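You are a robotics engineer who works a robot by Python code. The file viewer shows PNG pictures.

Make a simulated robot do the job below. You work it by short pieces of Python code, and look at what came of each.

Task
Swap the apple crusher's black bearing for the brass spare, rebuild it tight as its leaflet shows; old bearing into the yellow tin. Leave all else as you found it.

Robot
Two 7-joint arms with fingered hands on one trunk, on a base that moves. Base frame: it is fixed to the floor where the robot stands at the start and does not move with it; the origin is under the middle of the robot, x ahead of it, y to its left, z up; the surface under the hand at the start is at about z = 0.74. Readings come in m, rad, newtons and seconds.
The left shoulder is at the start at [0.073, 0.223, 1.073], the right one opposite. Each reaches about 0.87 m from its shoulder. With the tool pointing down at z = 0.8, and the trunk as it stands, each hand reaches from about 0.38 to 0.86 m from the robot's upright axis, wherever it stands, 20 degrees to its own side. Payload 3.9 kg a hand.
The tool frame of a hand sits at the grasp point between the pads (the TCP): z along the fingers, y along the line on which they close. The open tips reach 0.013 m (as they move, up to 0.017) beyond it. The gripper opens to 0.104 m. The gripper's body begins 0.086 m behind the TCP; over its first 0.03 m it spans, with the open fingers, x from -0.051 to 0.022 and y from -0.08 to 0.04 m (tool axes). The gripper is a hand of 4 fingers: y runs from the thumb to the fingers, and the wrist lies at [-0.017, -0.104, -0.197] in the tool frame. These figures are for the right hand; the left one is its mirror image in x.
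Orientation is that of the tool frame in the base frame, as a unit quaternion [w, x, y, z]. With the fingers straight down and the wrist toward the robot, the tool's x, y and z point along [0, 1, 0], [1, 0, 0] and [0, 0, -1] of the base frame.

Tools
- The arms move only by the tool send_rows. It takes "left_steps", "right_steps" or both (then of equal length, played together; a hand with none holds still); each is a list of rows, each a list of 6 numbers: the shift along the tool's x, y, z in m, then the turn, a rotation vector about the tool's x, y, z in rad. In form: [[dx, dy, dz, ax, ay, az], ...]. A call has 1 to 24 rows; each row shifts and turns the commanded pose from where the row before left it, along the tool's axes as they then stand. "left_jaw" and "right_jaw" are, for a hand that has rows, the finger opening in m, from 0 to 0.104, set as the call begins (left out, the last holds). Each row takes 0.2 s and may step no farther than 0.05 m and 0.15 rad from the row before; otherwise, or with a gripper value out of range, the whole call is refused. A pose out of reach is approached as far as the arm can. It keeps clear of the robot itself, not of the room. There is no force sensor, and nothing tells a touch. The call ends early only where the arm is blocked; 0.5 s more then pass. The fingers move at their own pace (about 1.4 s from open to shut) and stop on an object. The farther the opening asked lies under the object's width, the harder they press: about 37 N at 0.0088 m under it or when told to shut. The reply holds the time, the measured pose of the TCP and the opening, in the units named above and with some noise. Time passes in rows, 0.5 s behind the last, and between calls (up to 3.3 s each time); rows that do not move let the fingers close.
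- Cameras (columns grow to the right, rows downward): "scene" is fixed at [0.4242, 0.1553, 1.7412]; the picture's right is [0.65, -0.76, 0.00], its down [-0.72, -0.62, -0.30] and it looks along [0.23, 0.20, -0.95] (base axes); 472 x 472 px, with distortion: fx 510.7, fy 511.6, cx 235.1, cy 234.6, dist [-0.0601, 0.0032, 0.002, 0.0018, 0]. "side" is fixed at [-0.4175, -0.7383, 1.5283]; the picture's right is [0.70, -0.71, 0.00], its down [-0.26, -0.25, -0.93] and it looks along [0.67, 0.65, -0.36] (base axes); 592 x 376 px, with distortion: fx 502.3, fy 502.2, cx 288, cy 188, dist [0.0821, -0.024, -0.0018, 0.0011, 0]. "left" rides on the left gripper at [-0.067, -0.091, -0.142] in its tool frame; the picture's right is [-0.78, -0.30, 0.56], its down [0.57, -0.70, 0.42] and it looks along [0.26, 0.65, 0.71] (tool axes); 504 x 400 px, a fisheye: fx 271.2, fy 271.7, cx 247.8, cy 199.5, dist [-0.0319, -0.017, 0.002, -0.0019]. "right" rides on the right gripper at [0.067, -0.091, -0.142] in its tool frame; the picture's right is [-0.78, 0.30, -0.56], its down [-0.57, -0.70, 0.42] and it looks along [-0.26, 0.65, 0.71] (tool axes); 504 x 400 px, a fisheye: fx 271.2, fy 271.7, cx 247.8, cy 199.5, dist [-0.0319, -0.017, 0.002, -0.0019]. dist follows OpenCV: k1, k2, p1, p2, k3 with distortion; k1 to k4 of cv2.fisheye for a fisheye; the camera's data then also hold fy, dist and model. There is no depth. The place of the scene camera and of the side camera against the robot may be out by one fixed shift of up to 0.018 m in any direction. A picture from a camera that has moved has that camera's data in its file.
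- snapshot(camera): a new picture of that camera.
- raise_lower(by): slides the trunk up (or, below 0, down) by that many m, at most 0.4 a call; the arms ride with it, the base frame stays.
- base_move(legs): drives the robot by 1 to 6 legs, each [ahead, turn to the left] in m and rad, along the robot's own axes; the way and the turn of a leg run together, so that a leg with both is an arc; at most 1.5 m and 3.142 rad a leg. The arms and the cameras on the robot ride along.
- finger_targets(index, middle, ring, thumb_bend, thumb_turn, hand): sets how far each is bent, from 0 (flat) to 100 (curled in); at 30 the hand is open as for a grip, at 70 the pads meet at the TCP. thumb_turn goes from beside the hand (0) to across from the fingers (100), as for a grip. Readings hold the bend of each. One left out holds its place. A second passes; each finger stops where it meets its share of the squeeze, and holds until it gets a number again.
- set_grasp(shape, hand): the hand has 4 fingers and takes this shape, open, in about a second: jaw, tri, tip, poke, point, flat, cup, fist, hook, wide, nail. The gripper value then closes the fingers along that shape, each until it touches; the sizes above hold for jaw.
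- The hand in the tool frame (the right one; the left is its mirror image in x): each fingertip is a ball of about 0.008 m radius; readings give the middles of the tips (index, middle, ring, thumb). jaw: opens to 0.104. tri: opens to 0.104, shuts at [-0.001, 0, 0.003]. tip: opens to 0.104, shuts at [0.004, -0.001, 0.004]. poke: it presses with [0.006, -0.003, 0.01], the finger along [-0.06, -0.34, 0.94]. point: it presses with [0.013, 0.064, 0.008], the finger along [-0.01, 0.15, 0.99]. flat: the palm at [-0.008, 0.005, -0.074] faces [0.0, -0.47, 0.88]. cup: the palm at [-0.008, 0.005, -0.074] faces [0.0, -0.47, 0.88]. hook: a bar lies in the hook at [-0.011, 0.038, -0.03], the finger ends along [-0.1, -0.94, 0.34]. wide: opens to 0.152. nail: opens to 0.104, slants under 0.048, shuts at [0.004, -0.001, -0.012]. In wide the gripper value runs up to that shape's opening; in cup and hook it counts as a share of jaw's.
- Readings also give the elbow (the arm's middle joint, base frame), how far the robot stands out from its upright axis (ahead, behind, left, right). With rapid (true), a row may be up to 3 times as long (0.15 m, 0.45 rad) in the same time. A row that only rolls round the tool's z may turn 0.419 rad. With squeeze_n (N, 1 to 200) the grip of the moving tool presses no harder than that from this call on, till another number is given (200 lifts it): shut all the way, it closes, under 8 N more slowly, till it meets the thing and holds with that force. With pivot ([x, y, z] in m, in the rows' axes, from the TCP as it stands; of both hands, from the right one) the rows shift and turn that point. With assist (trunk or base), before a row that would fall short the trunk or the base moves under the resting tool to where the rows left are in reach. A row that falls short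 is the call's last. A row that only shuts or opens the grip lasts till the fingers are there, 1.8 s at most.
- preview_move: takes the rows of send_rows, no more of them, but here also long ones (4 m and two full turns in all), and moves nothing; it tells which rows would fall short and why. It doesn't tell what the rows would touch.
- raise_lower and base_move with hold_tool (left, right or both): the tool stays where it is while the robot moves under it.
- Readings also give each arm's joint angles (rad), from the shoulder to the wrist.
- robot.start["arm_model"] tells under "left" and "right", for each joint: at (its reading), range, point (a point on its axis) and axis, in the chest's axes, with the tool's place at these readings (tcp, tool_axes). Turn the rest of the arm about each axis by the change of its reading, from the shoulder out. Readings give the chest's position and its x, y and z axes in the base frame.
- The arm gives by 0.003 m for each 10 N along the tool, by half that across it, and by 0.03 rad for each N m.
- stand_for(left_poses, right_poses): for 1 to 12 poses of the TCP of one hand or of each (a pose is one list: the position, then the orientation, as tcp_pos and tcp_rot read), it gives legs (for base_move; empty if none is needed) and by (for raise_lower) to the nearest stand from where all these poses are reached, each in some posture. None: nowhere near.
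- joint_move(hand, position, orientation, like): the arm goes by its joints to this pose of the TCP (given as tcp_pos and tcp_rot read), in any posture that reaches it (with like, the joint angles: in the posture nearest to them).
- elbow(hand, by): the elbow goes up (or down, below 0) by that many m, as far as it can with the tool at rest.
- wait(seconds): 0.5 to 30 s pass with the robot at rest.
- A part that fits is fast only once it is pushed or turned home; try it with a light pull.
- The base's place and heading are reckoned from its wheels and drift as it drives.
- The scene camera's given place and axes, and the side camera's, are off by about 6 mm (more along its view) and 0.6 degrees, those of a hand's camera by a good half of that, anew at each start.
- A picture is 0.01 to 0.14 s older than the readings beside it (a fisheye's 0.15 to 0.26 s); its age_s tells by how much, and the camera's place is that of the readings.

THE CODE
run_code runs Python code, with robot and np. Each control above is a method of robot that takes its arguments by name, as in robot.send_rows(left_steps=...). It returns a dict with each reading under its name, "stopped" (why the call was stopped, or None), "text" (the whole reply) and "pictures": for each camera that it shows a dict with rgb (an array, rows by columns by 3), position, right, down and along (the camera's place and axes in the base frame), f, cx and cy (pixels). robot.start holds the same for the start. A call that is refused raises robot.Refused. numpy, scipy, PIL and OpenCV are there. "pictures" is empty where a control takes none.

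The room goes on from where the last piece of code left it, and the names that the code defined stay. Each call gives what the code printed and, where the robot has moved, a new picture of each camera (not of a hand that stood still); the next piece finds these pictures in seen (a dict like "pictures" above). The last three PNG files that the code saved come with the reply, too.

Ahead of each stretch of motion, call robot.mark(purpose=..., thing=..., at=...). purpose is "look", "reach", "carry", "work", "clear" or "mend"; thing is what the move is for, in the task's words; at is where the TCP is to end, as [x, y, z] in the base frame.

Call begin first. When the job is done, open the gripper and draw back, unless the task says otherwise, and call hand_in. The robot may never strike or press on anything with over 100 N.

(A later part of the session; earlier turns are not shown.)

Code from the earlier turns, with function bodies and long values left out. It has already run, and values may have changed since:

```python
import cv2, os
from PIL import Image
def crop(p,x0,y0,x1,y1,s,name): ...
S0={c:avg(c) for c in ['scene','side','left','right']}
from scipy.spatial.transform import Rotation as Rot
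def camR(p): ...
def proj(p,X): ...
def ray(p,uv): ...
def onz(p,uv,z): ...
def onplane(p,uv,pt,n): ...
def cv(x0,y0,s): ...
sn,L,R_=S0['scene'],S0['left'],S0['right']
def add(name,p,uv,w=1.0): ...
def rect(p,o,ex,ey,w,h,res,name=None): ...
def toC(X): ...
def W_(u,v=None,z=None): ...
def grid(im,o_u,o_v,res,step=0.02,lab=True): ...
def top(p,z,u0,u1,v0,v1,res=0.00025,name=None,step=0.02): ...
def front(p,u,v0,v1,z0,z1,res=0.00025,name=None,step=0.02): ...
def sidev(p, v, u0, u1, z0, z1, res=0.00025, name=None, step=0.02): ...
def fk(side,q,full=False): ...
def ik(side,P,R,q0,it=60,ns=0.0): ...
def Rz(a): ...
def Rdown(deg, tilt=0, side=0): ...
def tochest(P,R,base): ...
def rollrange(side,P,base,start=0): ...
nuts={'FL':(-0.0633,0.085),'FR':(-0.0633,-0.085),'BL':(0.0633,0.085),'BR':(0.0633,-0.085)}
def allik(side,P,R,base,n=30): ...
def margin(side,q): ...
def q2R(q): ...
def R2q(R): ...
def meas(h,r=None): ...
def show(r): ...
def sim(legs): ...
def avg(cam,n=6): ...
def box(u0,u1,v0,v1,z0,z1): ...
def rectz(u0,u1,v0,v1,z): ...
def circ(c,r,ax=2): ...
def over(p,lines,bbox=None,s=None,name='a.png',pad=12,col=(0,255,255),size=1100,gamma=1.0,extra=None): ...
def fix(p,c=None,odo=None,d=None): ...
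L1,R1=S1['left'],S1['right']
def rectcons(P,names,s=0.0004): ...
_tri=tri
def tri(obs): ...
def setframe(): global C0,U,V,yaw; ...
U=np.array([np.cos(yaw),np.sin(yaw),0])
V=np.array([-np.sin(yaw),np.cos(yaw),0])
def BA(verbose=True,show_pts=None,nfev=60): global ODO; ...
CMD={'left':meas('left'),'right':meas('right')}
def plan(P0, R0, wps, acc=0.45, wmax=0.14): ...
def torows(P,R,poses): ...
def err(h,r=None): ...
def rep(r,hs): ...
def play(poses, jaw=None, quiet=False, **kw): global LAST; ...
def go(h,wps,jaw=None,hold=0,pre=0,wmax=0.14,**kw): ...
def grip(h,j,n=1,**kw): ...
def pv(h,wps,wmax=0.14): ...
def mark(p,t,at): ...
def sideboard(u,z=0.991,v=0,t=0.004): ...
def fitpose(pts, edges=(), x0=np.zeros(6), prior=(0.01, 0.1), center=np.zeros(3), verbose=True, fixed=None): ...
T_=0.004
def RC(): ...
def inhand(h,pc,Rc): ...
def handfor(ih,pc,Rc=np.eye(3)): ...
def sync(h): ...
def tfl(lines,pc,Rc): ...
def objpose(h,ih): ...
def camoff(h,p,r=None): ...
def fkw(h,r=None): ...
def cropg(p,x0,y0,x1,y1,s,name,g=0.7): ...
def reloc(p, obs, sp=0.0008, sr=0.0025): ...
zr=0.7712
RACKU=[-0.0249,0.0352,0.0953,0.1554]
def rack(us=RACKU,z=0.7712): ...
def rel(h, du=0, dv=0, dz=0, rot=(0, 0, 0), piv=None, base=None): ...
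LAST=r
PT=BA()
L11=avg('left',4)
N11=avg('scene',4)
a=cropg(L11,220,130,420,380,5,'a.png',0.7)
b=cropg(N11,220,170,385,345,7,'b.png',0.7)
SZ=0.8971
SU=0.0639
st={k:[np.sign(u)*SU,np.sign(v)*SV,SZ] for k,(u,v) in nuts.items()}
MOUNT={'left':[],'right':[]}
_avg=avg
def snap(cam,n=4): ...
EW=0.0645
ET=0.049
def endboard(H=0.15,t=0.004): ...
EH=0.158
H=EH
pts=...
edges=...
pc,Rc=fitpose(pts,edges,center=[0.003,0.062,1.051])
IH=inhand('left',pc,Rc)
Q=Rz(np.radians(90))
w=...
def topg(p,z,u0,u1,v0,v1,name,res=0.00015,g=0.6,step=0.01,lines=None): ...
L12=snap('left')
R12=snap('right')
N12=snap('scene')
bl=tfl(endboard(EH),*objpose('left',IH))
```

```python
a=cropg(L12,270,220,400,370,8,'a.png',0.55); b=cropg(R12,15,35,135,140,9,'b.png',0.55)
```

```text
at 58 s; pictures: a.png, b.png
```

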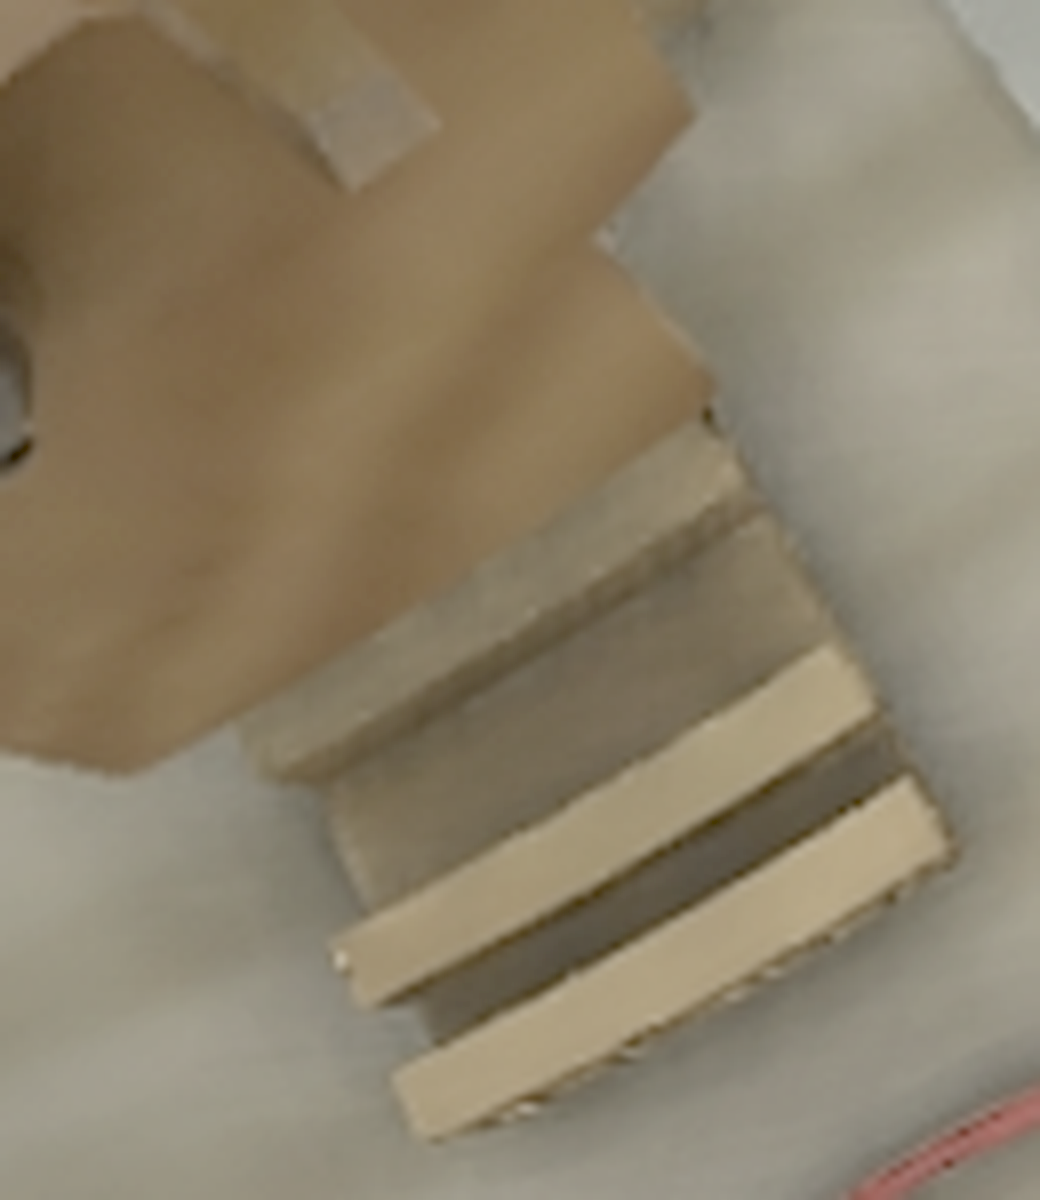

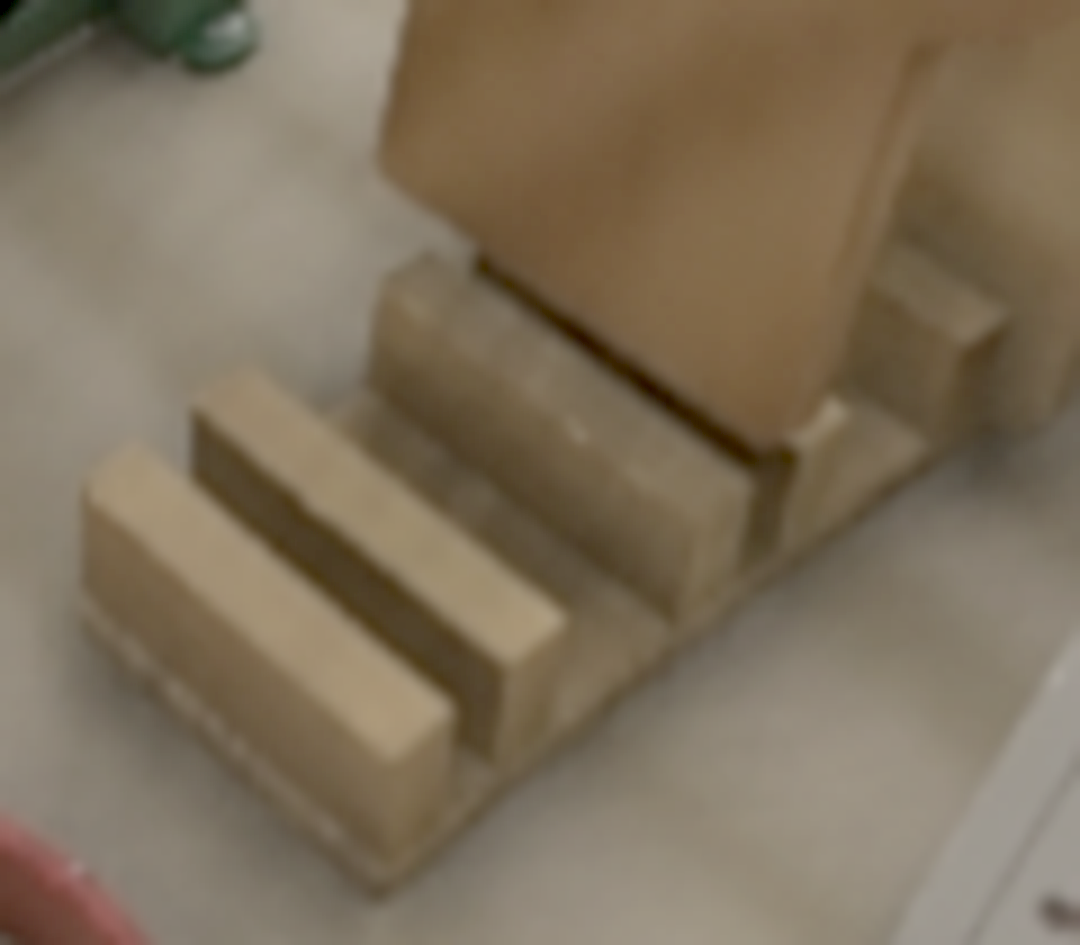

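```python
u1=RACKU[0];u2=RACKU[1]
reloc(L12,[(a(420,1143),[u1-0.017,-0.224,zr]),(a(389,1075),[u1-0.005,-0.224,zr]),(a(951,846),[u1-0.017,-0.304,zr]),(a(908,773),[u1-0.005,-0.304,zr]),(a(362,1011),[u1+0.005,-0.224,zr]),(a(329,944),[u1+0.017,-0.224,zr]),(a(876,704),[u1+0.005,-0.304,zr]),(a(830,641),[u1+0.017,-0.304,zr]),(a(267,778),[u2-0.017,-0.224,zr]),(a(744,483),[u2-0.017,-0.304,zr])])
reloc(R12,[(b(80,483),[u1-0.017,-0.224,zr]),(b(134,437),[u1-0.005,-0.224,zr]),(b(390,762),[u1-0.017,-0.304,zr]),(b(456,711),[u1-0.005,-0.304,zr]),(b(190,402),[u1+0.005,-0.224,zr]),(b(250,361),[u1+0.017,-0.224,zr]),(b(503,667),[u1+0.005,-0.304,zr]),(b(569,619),[u1+0.017,-0.304,zr]),(b(378,284),[u2-0.017,-0.224,zr]),(b(758,484),[u2-0.005,-0.304,zr])])
for nm,ul,ur in[('left',(129,776),(376,166)),('right',(719,388),(765,452))]:
    X,e=_tri([(fix(L12),a(*ul)),(fix(R12),b(*ur))]); print(nm,toC(X)*1000,e)
print('floor',toC(onplane(fix(R12),b(388,877),W_(0,-0.304,0),V)),toC(onplane(fix(R12),b(381,898),W_(0,-0.304,0),V)))
c4=cv(137,146,4)
pts=[(L12,c4(727,125),[-EW,-T_,0]),(L12,c4(754,162),[-EW,T_,0]),(L12,a(697,113),[-EW,T_,-0.0775]),(L12,a(719,388),[-ET,T_,-EH]),(L12,a(129,776),[ET,T_,-EH]),(R12,b(376,166),[ET,T_,-EH]),(R12,b(765,452),[-ET,T_,-EH]),(L12,c4(130,612),[EW,T_,0]),(L12,c4(389,680),[EW,T_,-0.0775])]
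p0,R0=objpose('left',IH)
pc,Rc=fitpose(pts,center=p0,x0=np.r_[0,0,0,Rot.from_matrix(R0).as_rotvec()]); print(np.degrees(Rot.from_matrix(Rc@Q.T).as_rotvec()),'bottom',(pc+Rc@[0,0,-EH])*1000)
```

```text
reloc [-0.     -0.0001 -0.0009  0.0006 -0.      0.0002] [ 0.4  0.3  0.1 -0.4 -0.   0.1  0.3 -0.1  0.   0.1 -0.  -0.6 -0.   0.8  0.5 -0.5 -1.1  0.6 -0.1 -0.2]
reloc [ 0.      0.0002 -0.0004 -0.0006  0.002   0.0001] [-0.4 -0.2  0.4 -0.   0.1  0.1 -0.1 -0.1 -0.2 -0.1 -0.2 -0.1  0.6  0.2  0.1  0.2 -0.4 -0.5 -0.2  0.2]
left [  25.2842 -211.3059  783.2095] [ 0.021  -0.075  -0.1064 -0.0228]
right [  27.5067 -307.6175  781.6915] [-0.1592  0.8553  1.0796  0.0344]
floor [-0.0415 -0.304   0.7486] [-0.0428 -0.304   0.7454]
pos [  31.2 -260.8  937.2] rot deg [ 0.46 -0.7  91.36] sd [0.3 0.2 0.4] [0.1 0.1 0.2] res [ 0.2  0.1  0.4 -0.4 -0.8  0.2 -0.   0.4 -0.1 -0.1 -0.3  1.1  1.4  1.5 -0.8  0.5 -0.8 -0.5]
[ 0.7369 -0.1513  1.3603] bottom [  31.6302 -258.739   779.2478]
at 58 s; pictures: none, as the robot has not moved
```

```python
def dev(h,tgt):
    P,R=meas(h); d=P-tgt[0]; a=Rot.from_matrix(R@tgt[1].T).as_rotvec()
    return np.array([d@U,d@V,d[2]])*1000, np.degrees([a@U,a@V,a[2]])
def tipdev(h,tgt,L):
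    # deviation of a point L metres along tool z
    P,R=meas(h); d=P+R[:,2]*L-(tgt[0]+tgt[1][:,2]*L); return np.array([d@U,d@V,d[2]])*1000
def insert(h,tgt,gap,depth,L,probe=4.0,thr=1.8,speed=0.04,above=2.0):
    # tgt: measured pose with the foot centred, gap mm over the mouth. go to just above, correct, probe, go home
    sync(h)
    t1=rel(h,dz=-(gap-above),base=tgt)
    go(h,[(*t1,0.04)],hold=1); print('  dev above',tipdev(h,t1,L).round(1))
    d=tipdev(h,t1,L); z0=err(h)[0][2]
    pa=rel(h,du=-d[0],dv=-d[1]); t2=rel(h,dz=-(above+probe),base=pa)
    go(h,[(*rel(h,dz=-above*0.4,base=pa),0.01,0.0003),(*t2,0.02)]); dz=err(h)[0][2]-z0
    print('  dev in',tipdev(h,t1,L).round(1),'load',round(dz,1))
    if dz>thr: print('NOT IN'); return False
    if depth>probe: go(h,[(*rel(h,dz=-(depth-probe)),speed)],hold=1); print('  load',round(err(h)[0][2]-z0,1))
    return True
tgt=rel('left',du=4.5,rot=(0,0,-1.3),piv=[0.031,-0.262,0.78],base=meas('left'))
insert('left',tgt,gap=11.0,depth=22,L=0.135,probe=5,above=3)
R13=snap('right',3); L13=snap('left',3); cropg(R13,0,0,150,140,7,'b.png',0.55); cropg(L13,160,140,400,370,4,'a.png',0.55);
```

```text
left t=59.0 C=[  39.1 -261.4  908.2] roll=-2.9 err mm=[-0.6 -0.6 -0.5] deg=[0.3 0.1 0.2] open=0.0037 q=[ 1.56  0.44 -1.37  1.78  0.91 -1.4   1.53] 
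  dev above [-0.7  0.  -0.5]
left t=59.9 C=[  39.7 -259.9  901.1] roll=-2.9 err mm=[-0.7  0.9  0.4] deg=[ 0.3 -0.1  0.2] open=0.0028 q=[ 1.55  0.43 -1.38  1.77  0.89 -1.39  1.53] 
  dev in [ 0.2  1.5 -7.6] load 0.9
left t=60.9 C=[  39.9 -259.8  885.1] roll=-2.9 err mm=[-0.5  1.   1.4] deg=[ 0.2 -0.   0.2] open=0.0028 q=[ 1.54  0.43 -1.41  1.77  0.87 -1.36  1.55] 
  load 1.9
at 61 s; pictures: scene, left, side, b.png, a.png
```

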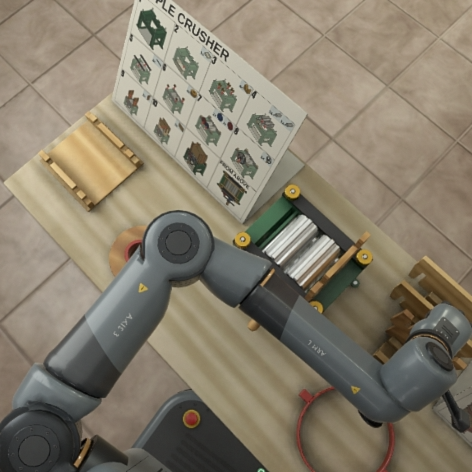

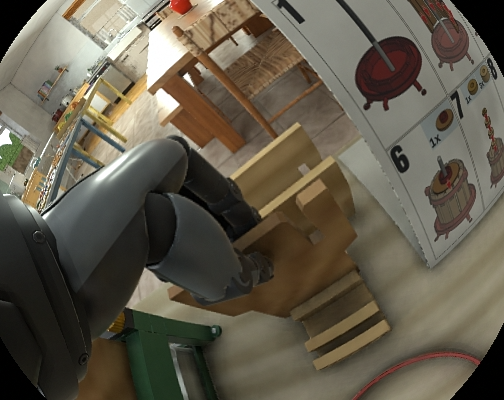

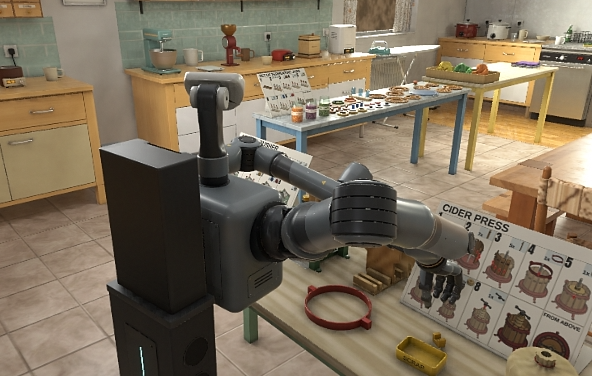

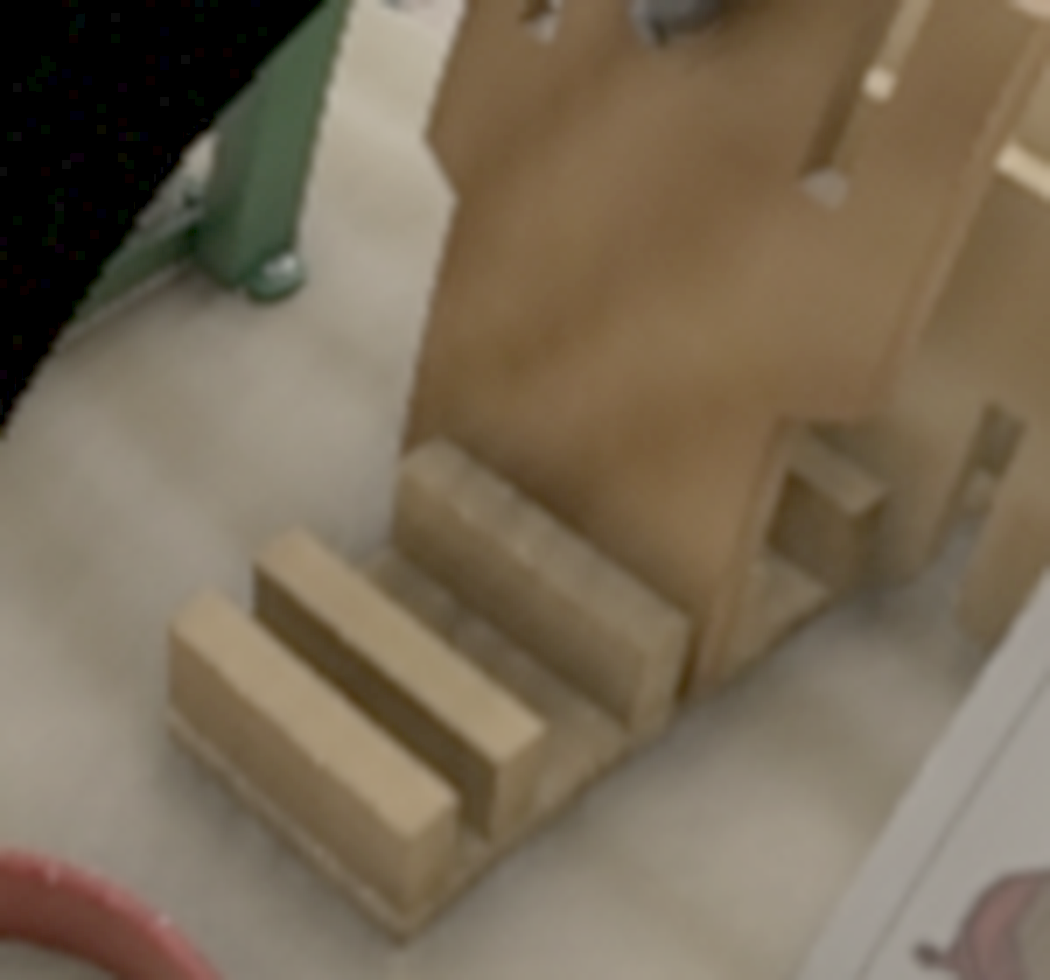

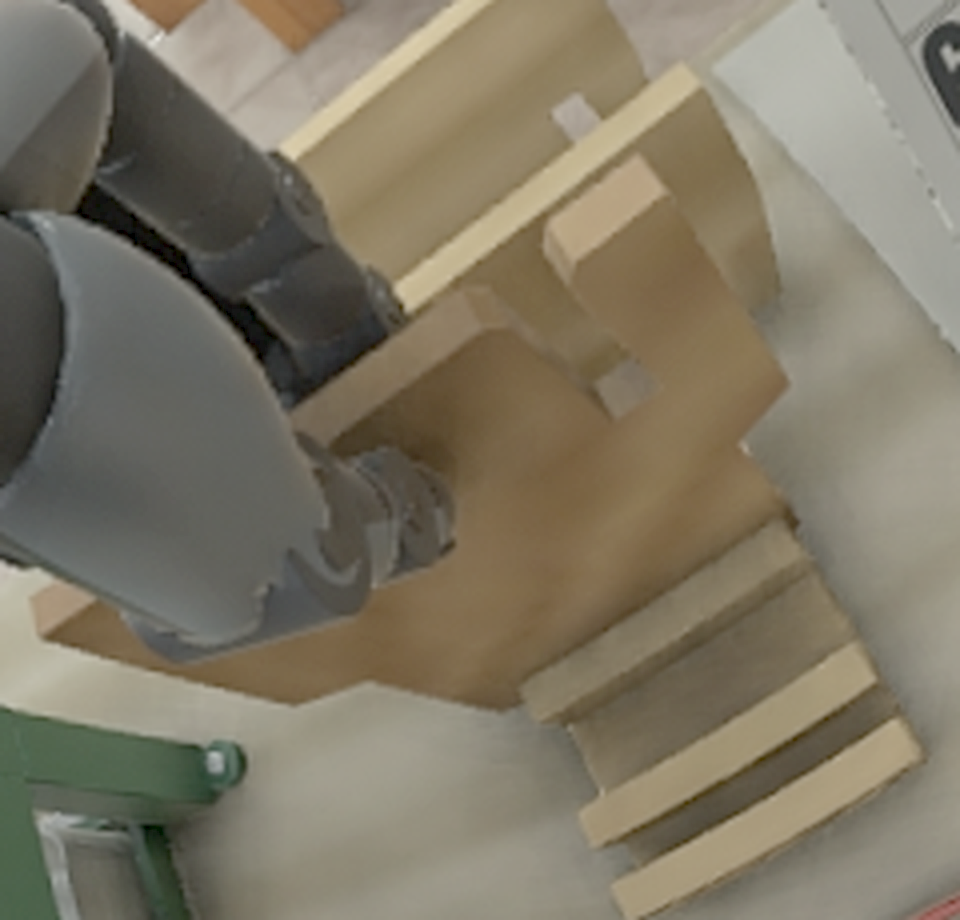

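```python
PARK={'endL':meas('left')}
mark('clear','left end board of the hopper',W_(0.04,-0.26,0.95))
r=grip('left',0.034)
mark('reach','right end board of the hopper',W_(-0.003,-0.068,0.972))
P,R=CMD['left']
w=[(P+[0,0,0.075],None,0.15,0.03),(W_(0.01,-0.17,1.04),Rdown(-45),0.22,0.04),(W_(-0.003,-0.0675,1.04),Rdown(-90),0.2,0.02),(W_(-0.003,-0.0675,0.972),None,0.1)]
r=go('left',w,hold=1)
L14=snap('left',2)
over(L14,tfl(endboard(0.156),[-0.003,-0.0665,0.991],np.eye(3)),name='a.png',pad=30,gamma=0.7);
```

```text
left t=62.4 C=[  41.2 -260.5  883.1] roll=-2.9 err mm=[ 0.8  0.3 -0.6] deg=[ 0.3 -0.1  0.2] open=0.0332 q=[ 1.54  0.42 -1.42  1.77  0.87 -1.36  1.55] 
left t=66.2 C=[ -3.9 -67.8 970.7] roll=-89.8 err mm=[-0.9 -0.3 -1.3] deg=[ 0.3 -0.1  0.2] open=0.0333 q=[ 1.27  0.96 -0.84  1.8   1.98 -1.36 -0.62] 
a.png left cv(135,149,4)
at 66 s; pictures: scene, left, side, a.png
```

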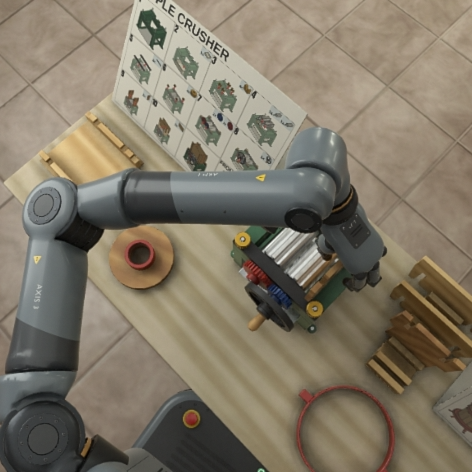

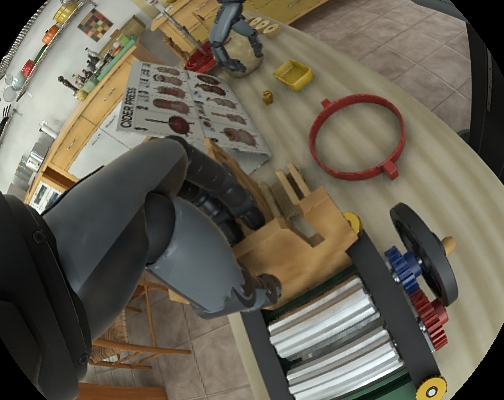

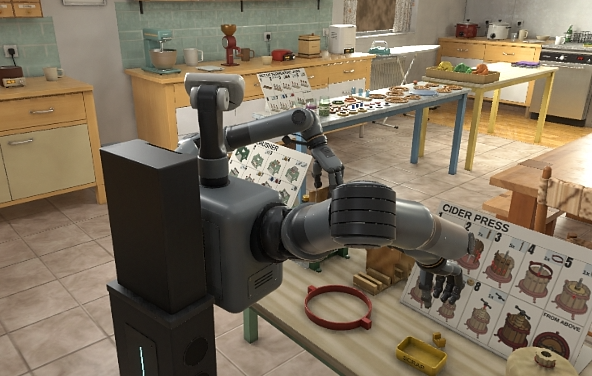

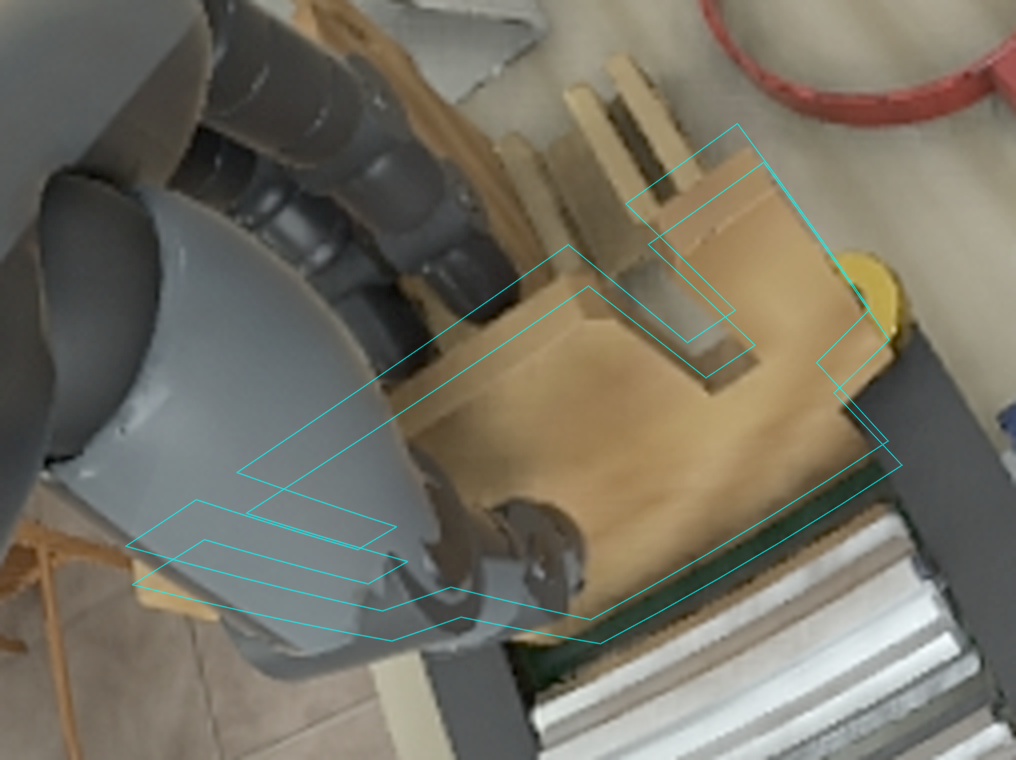

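```python
r=grip('left',0.0,squeeze_n=22); print(r['left_fingertips'])
mark('carry','right end board of the hopper',W_(-0.021,-0.26,0.885))
IH0=(IH[0].copy(),IH[1].copy())
IHg=inhand('left',*(lambda p,R:(p,R))(pc,Rc)) if False else None
P,R=meas('left'); IH=(np.array([0,-0.0015,-0.020]),R.T@RC()@Rz(np.radians(2)))
sync('left')
w=[(*rel('left',dv=1.5,dz=10),0.04,0.004),(*rel('left',dv=1.5,dz=95),0.12,0.015),(*handfor(IH,[-0.012,-0.19,1.09],Rz(np.radians(50))),0.2,0.04),(*handfor(IH,[RACKU[0]-0.008,-0.262,1.03],Q),0.2,0.04),(*handfor(IH,[RACKU[0]-0.001,-0.262,0.7712+0.156+0.010],Q),0.15)]
r=go('left',w,hold=2)
L15=snap('left'); R15=snap('right')
a=cropg(L15,270,170,400,330,7,'a.png',0.55); b=cropg(R15,5,35,125,140,9,'b.png',0.55)
over(L15,tfl(endboard(0.156),*objpose('left',IH)),extra=rack(),name='c.png',pad=30,gamma=0.7);
```

```text
left t=67.9 C=[ -4.2 -67.7 970.9] roll=-89.8 err mm=[-1.2 -0.2 -1.1] deg=[ 0.3 -0.1  0.2] open=0.0022 q=[ 1.27  0.96 -0.84  1.8   1.98 -1.36 -0.62] 
[[-0.0077, 0.0068, 0.0054], [0.0109, 0.0074, 0.0036], [0.0293, -0.0076, -0.0559], [0.0001, -0.0129, 0.0027]]
left t=72.3 C=[ -24.4 -261.9  919.7] roll=-1.8 err mm=[0.2 0.1 2.5] deg=[ 0.1  0.1 -0.1] open=0.0008 q=[ 1.71  0.51 -1.43  1.99  1.05 -1.43  1.71] 
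c.png left cv(137,146,4)
at 72 s; pictures: scene, left, side, a.png, b.png, c.png
```

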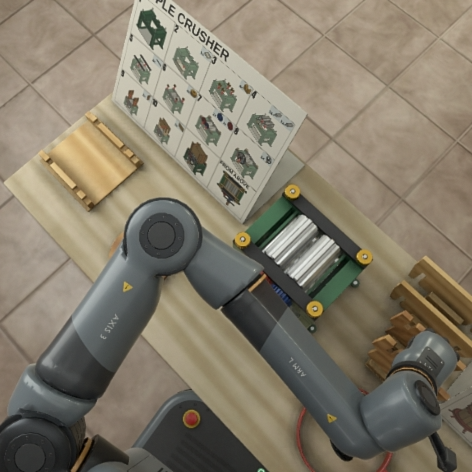

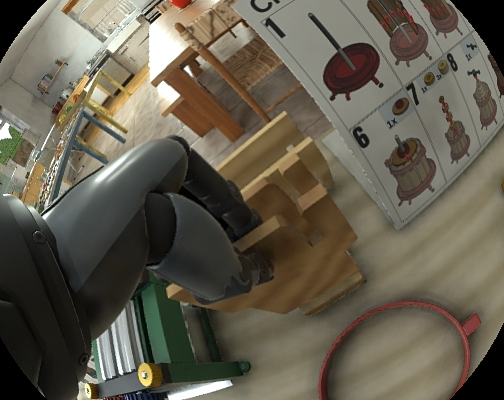

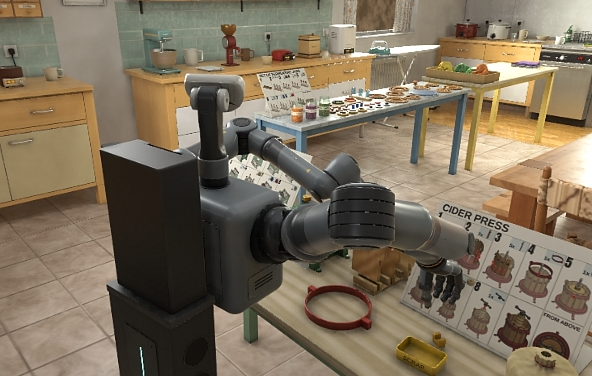

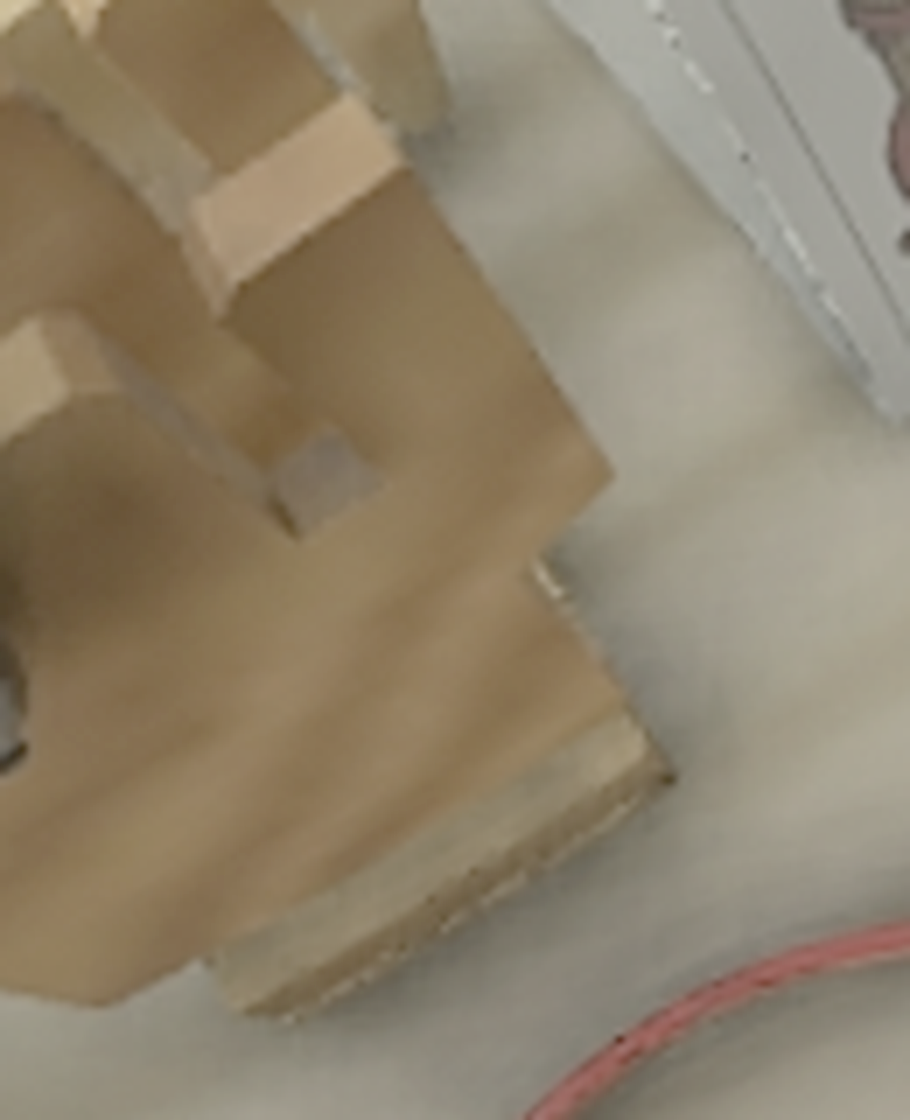

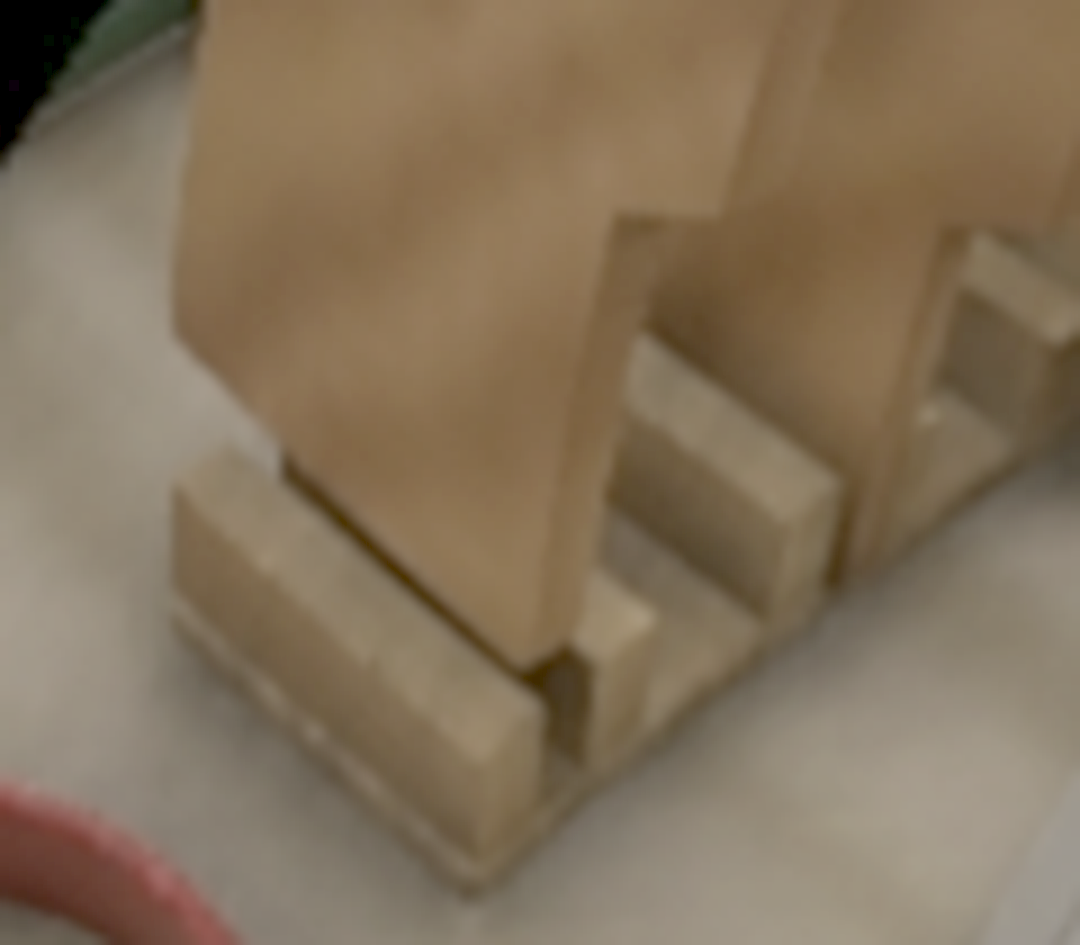

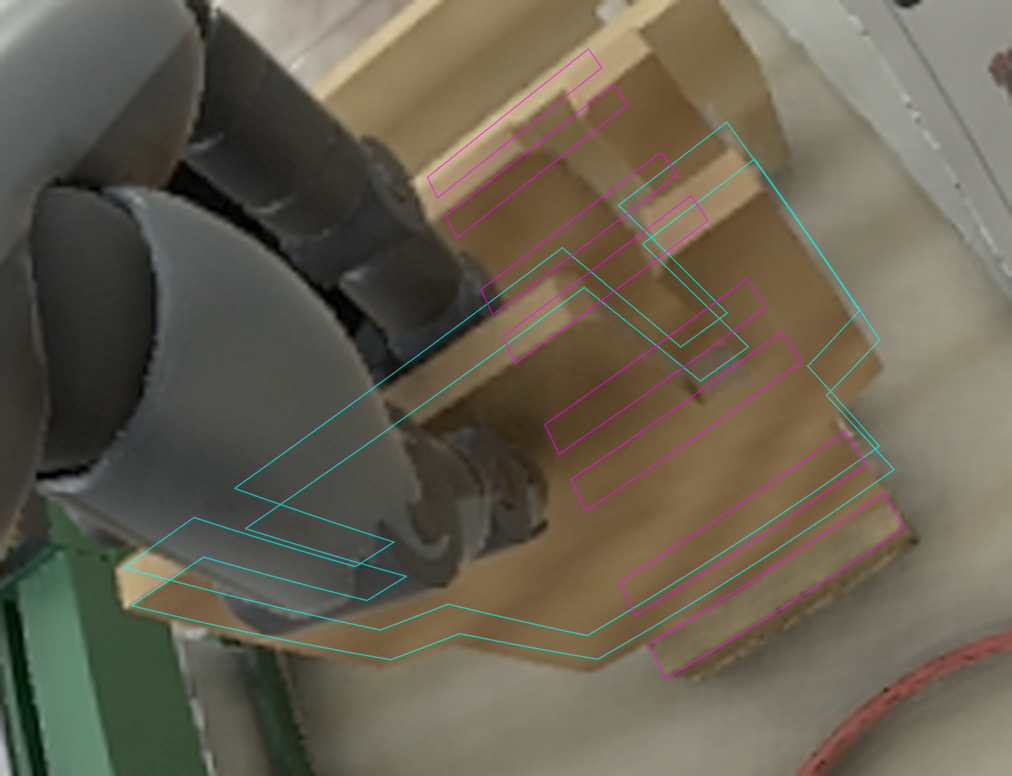

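```python
b12=cv(15,35,9)
reloc(R15,[(b12(80,483),[u1-0.017,-0.224,zr]),(b12(134,437),[u1-0.005,-0.224,zr]),(b12(390,762),[u1-0.017,-0.304,zr]),(b12(456,711),[u1-0.005,-0.304,zr]),(b12(503,667),[u1+0.005,-0.304,zr]),(b12(569,619),[u1+0.017,-0.304,zr]),(b12(758,484),[u2-0.005,-0.304,zr])])
reloc(L15,[(a(241,1014),[u1-0.017,-0.224,zr]),(a(648,752),[u1-0.017,-0.304,zr]),(a(893,422),toC(PT['press_BL']))])
for nm,ul,ur in[('left',(104,1008),(173,331)),('right',(628,706),(523,676))]:
    X,e=_tri([(fix(L15),a(*ul)),(fix(R15),b(*ur))]); print(nm,toC(X)*1000,e)
EH=0.156
pts=[(L15,a(354,95),[-EW,-T_,0]),(L15,a(405,161),[-EW,T_,0]),(L15,a(617,477),[-EW,T_,-0.0775]),(L15,a(628,706),[-ET,T_,-EH]),(L15,a(104,1008),[ET,T_,-EH]),(R15,b(173,331),[ET,T_,-EH]),(R15,b(523,676),[-ET,T_,-EH]),(R15,b(573,643),[-ET,-T_,-EH]),(L15,c4(122,606),[EW,T_,0]),(L15,c4(380,668),[EW,T_,-0.0775])]
p0,R0=objpose('left',IH)
pc,Rc=fitpose(pts,center=p0,x0=np.r_[0,0,0,Rot.from_matrix(R0).as_rotvec()]); print(np.degrees(Rot.from_matrix(Rc@Q.T).as_rotvec()),'bottom',(pc+Rc@[0,0,-EH])*1000)
```

```text
reloc [-0.0002  0.0001 -0.0002  0.0002  0.0015 -0.0003] [-0.5 -0.3  0.3 -0.2  0.   0.1 -0.2 -0.1  0.5  0.1  0.   0.1 -0.3  0.2]
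reloc [-0.0005 -0.0002 -0.001   0.0002  0.0004 -0.    ] [-0.8  0.4  0.5  0.1  0.2 -0.5]
left [ -32.3888 -209.0036  784.4625] [ 0.0067 -0.2656 -0.3382  0.0031]
right [ -36.534  -305.5629  783.6986] [-0.0037 -0.069  -0.0753  0.0131]
pos [ -27.9 -260.4  940.6] rot deg [ 1.58  0.05 87.99] sd [0.3 0.2 0.4] [0.1 0.1 0.1] res [ 0.4 -0.1 -0.4  0.2 -0.4  0.3  0.6 -0.7 -0.5  0.3 -0.8 -0.5  0.5  0.3  0.   0.3 -0.  -0.   0.2 -0.2]
[ 0.9758  1.042  -2.0041] bottom [ -30.7144 -257.6608  784.6133]
at 72 s; pictures: none, as the robot has not moved
```

```python
tgt=rel('left',du=5.7,dv=-3,rot=(-0.9,-1.0,2.2),piv=[-0.0307,-0.2577,0.784],base=meas('left'))
ok=insert('left',tgt,gap=13.0,depth=21.5,L=0.135,probe=5,above=3)
R16=snap('right',3); N16=snap('scene',6); cropg(R16,0,0,150,140,7,'b.png',0.55); cropg(N16,20,95,160,225,8,'a.png',0.8);
```

```text
left t=73.2 C=[ -20.8 -262.   908.9] roll=0.4 err mm=[ 0.1  0.6 -0.9] deg=[-0.1  0.1  0.1] open=0.0008 q=[ 1.7   0.5  -1.46  1.98  1.01 -1.44  1.77] 
  dev above [-0.1  0.3 -0.9]
left t=74.1 C=[ -20.5 -263.4  901.1] roll=0.3 err mm=[ 0.3 -0.5 -0.7] deg=[-0.1  0.1 -0. ] open=0.0008 q=[ 1.68  0.49 -1.47  1.98  0.99 -1.43  1.78] 
  dev in [ 0.2 -1.1 -8.7] load 0.2
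left t=75.0 C=[ -19.9 -262.5  885.2] roll=0.3 err mm=[ 0.9  0.3 -0.1] deg=[-0.1  0.1 -0. ] open=0.0008 q=[ 1.66  0.48 -1.5   1.97  0.96 -1.42  1.79] 
  load 0.8
at 75 s; pictures: scene, left, side, b.png, a.png
```

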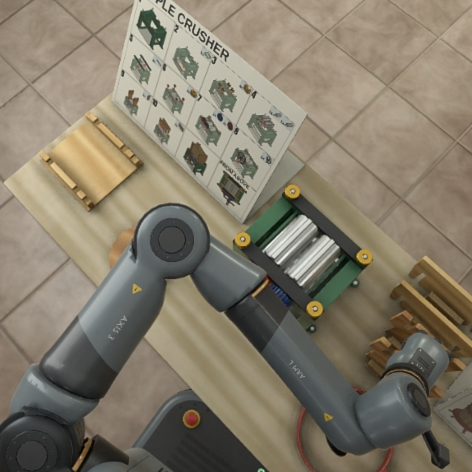

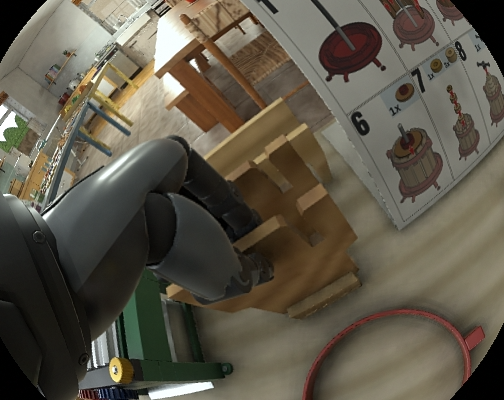

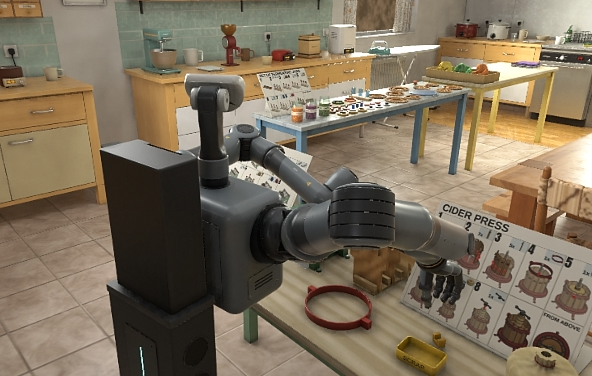

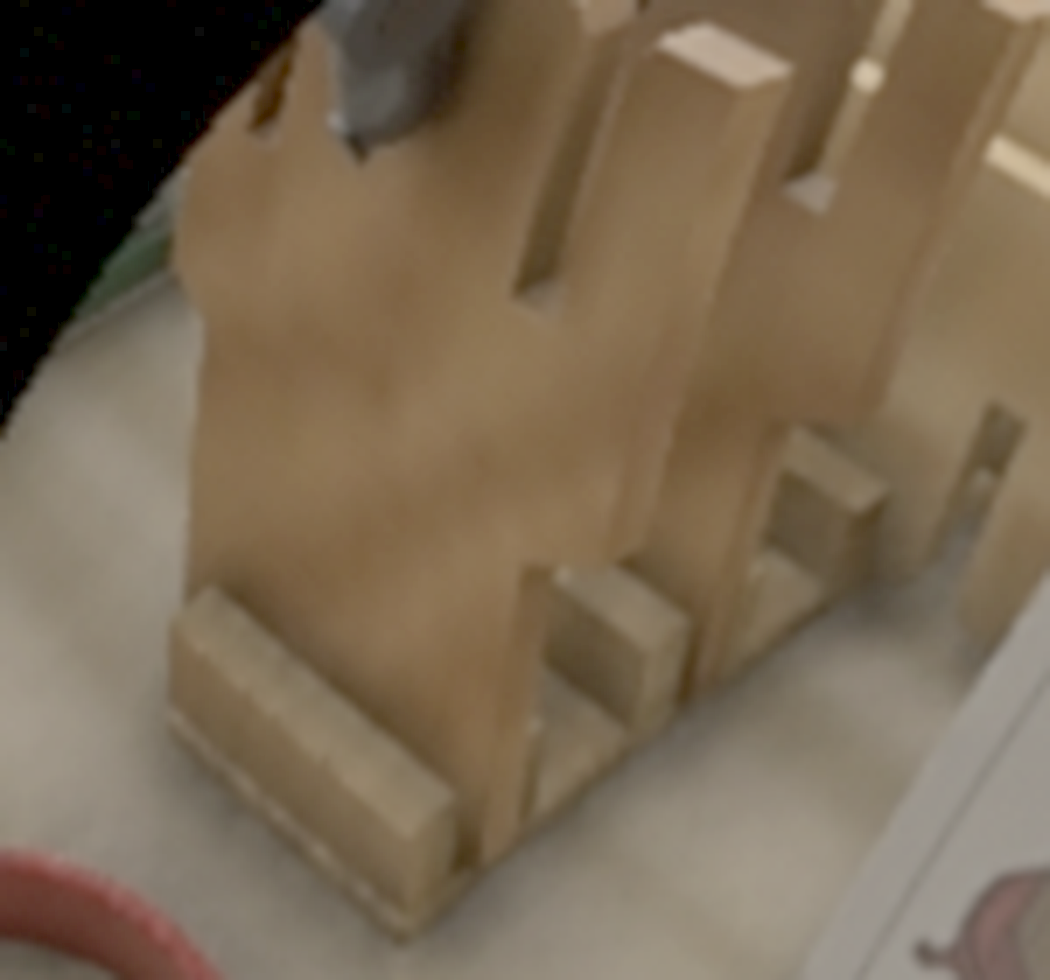

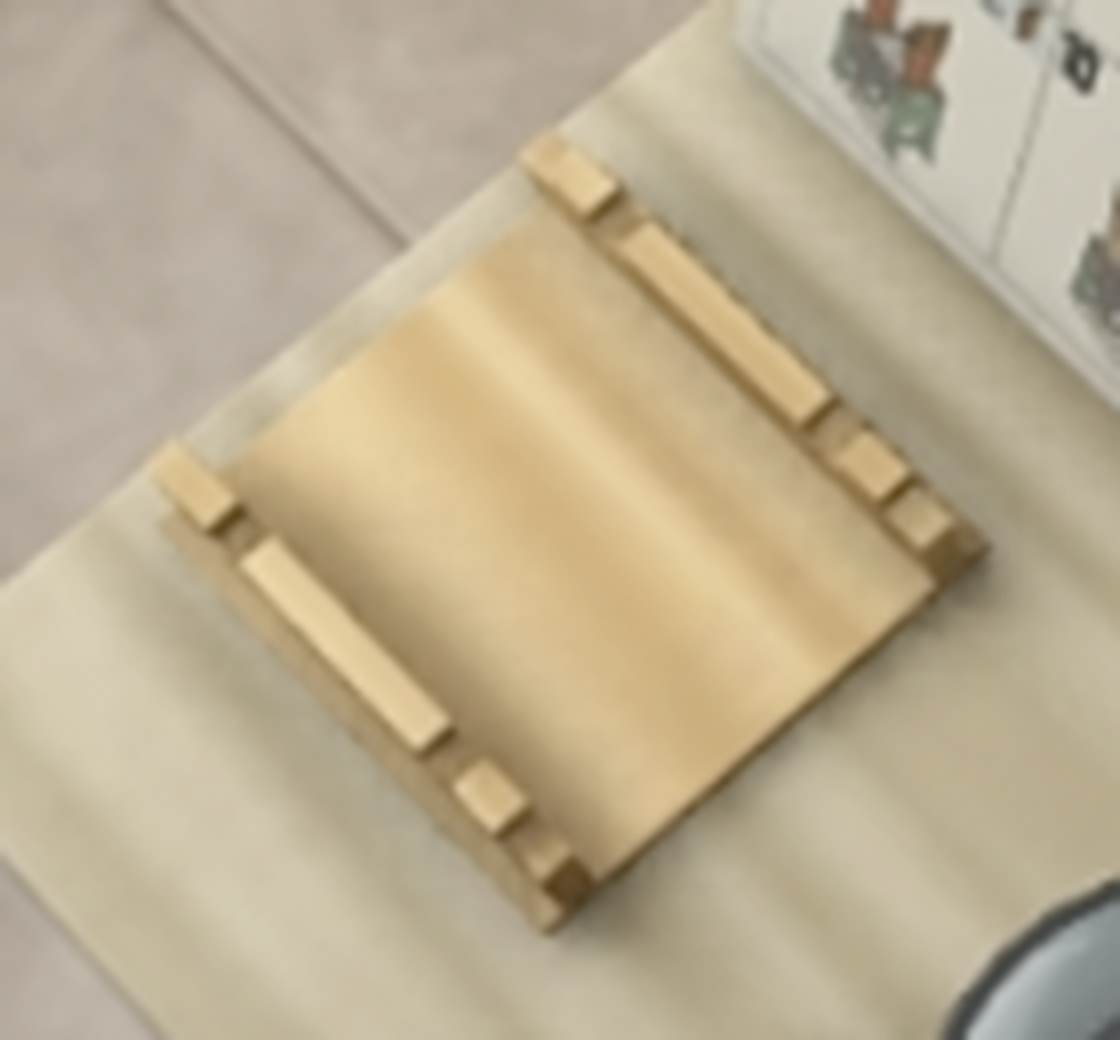

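```python
NT,NB,NR=0.8935,0.878,0.0135
def nutm(k,zt=None,zb=None,dz=0):
    u,v,_=st[k]; return circ([u,v,(zt or NT)+dz],NR)+circ([u,v,(zb or NB)+dz],NR)+circ([u,v,SZ],0.003)
BZ0,BZ1=0.866,0.878
bars=box(-SU-0.0115,-SU+0.0115,-0.098,0.098,BZ0,BZ1)+box(SU-0.0115,SU+0.0115,-0.098,0.098,BZ0,BZ1)
AZ=0.855; AV=0.027
gears=circ([-0.080,AV,AZ],0.033,0)+circ([-0.090,AV,AZ],0.033,0)+circ([-0.080,-AV,AZ],0.025,0)+circ([-0.090,-AV,AZ],0.025,0)+circ([-0.104,-AV,AZ],0.055,0)+circ([-0.114,-AV,AZ],0.055,0)
allm=sum([nutm(k) for k in nuts],[])+bars
over(L1,allm,extra=gears,bbox=(400,95,504,200),s=11,name='a.png',gamma=0.6)
over(L,allm,extra=gears,bbox=(295,70,440,190),s=8,name='b.png',gamma=0.6)
over(R1,allm,extra=gears,bbox=(0,130,100,255),s=9,name='c.png',gamma=0.6);
```

```text
a.png left cv(400,95,11)
b.png left cv(295,70,8)
c.png right cv(0,130,9)
at 75 s; pictures: a.png, b.png, c.png
```

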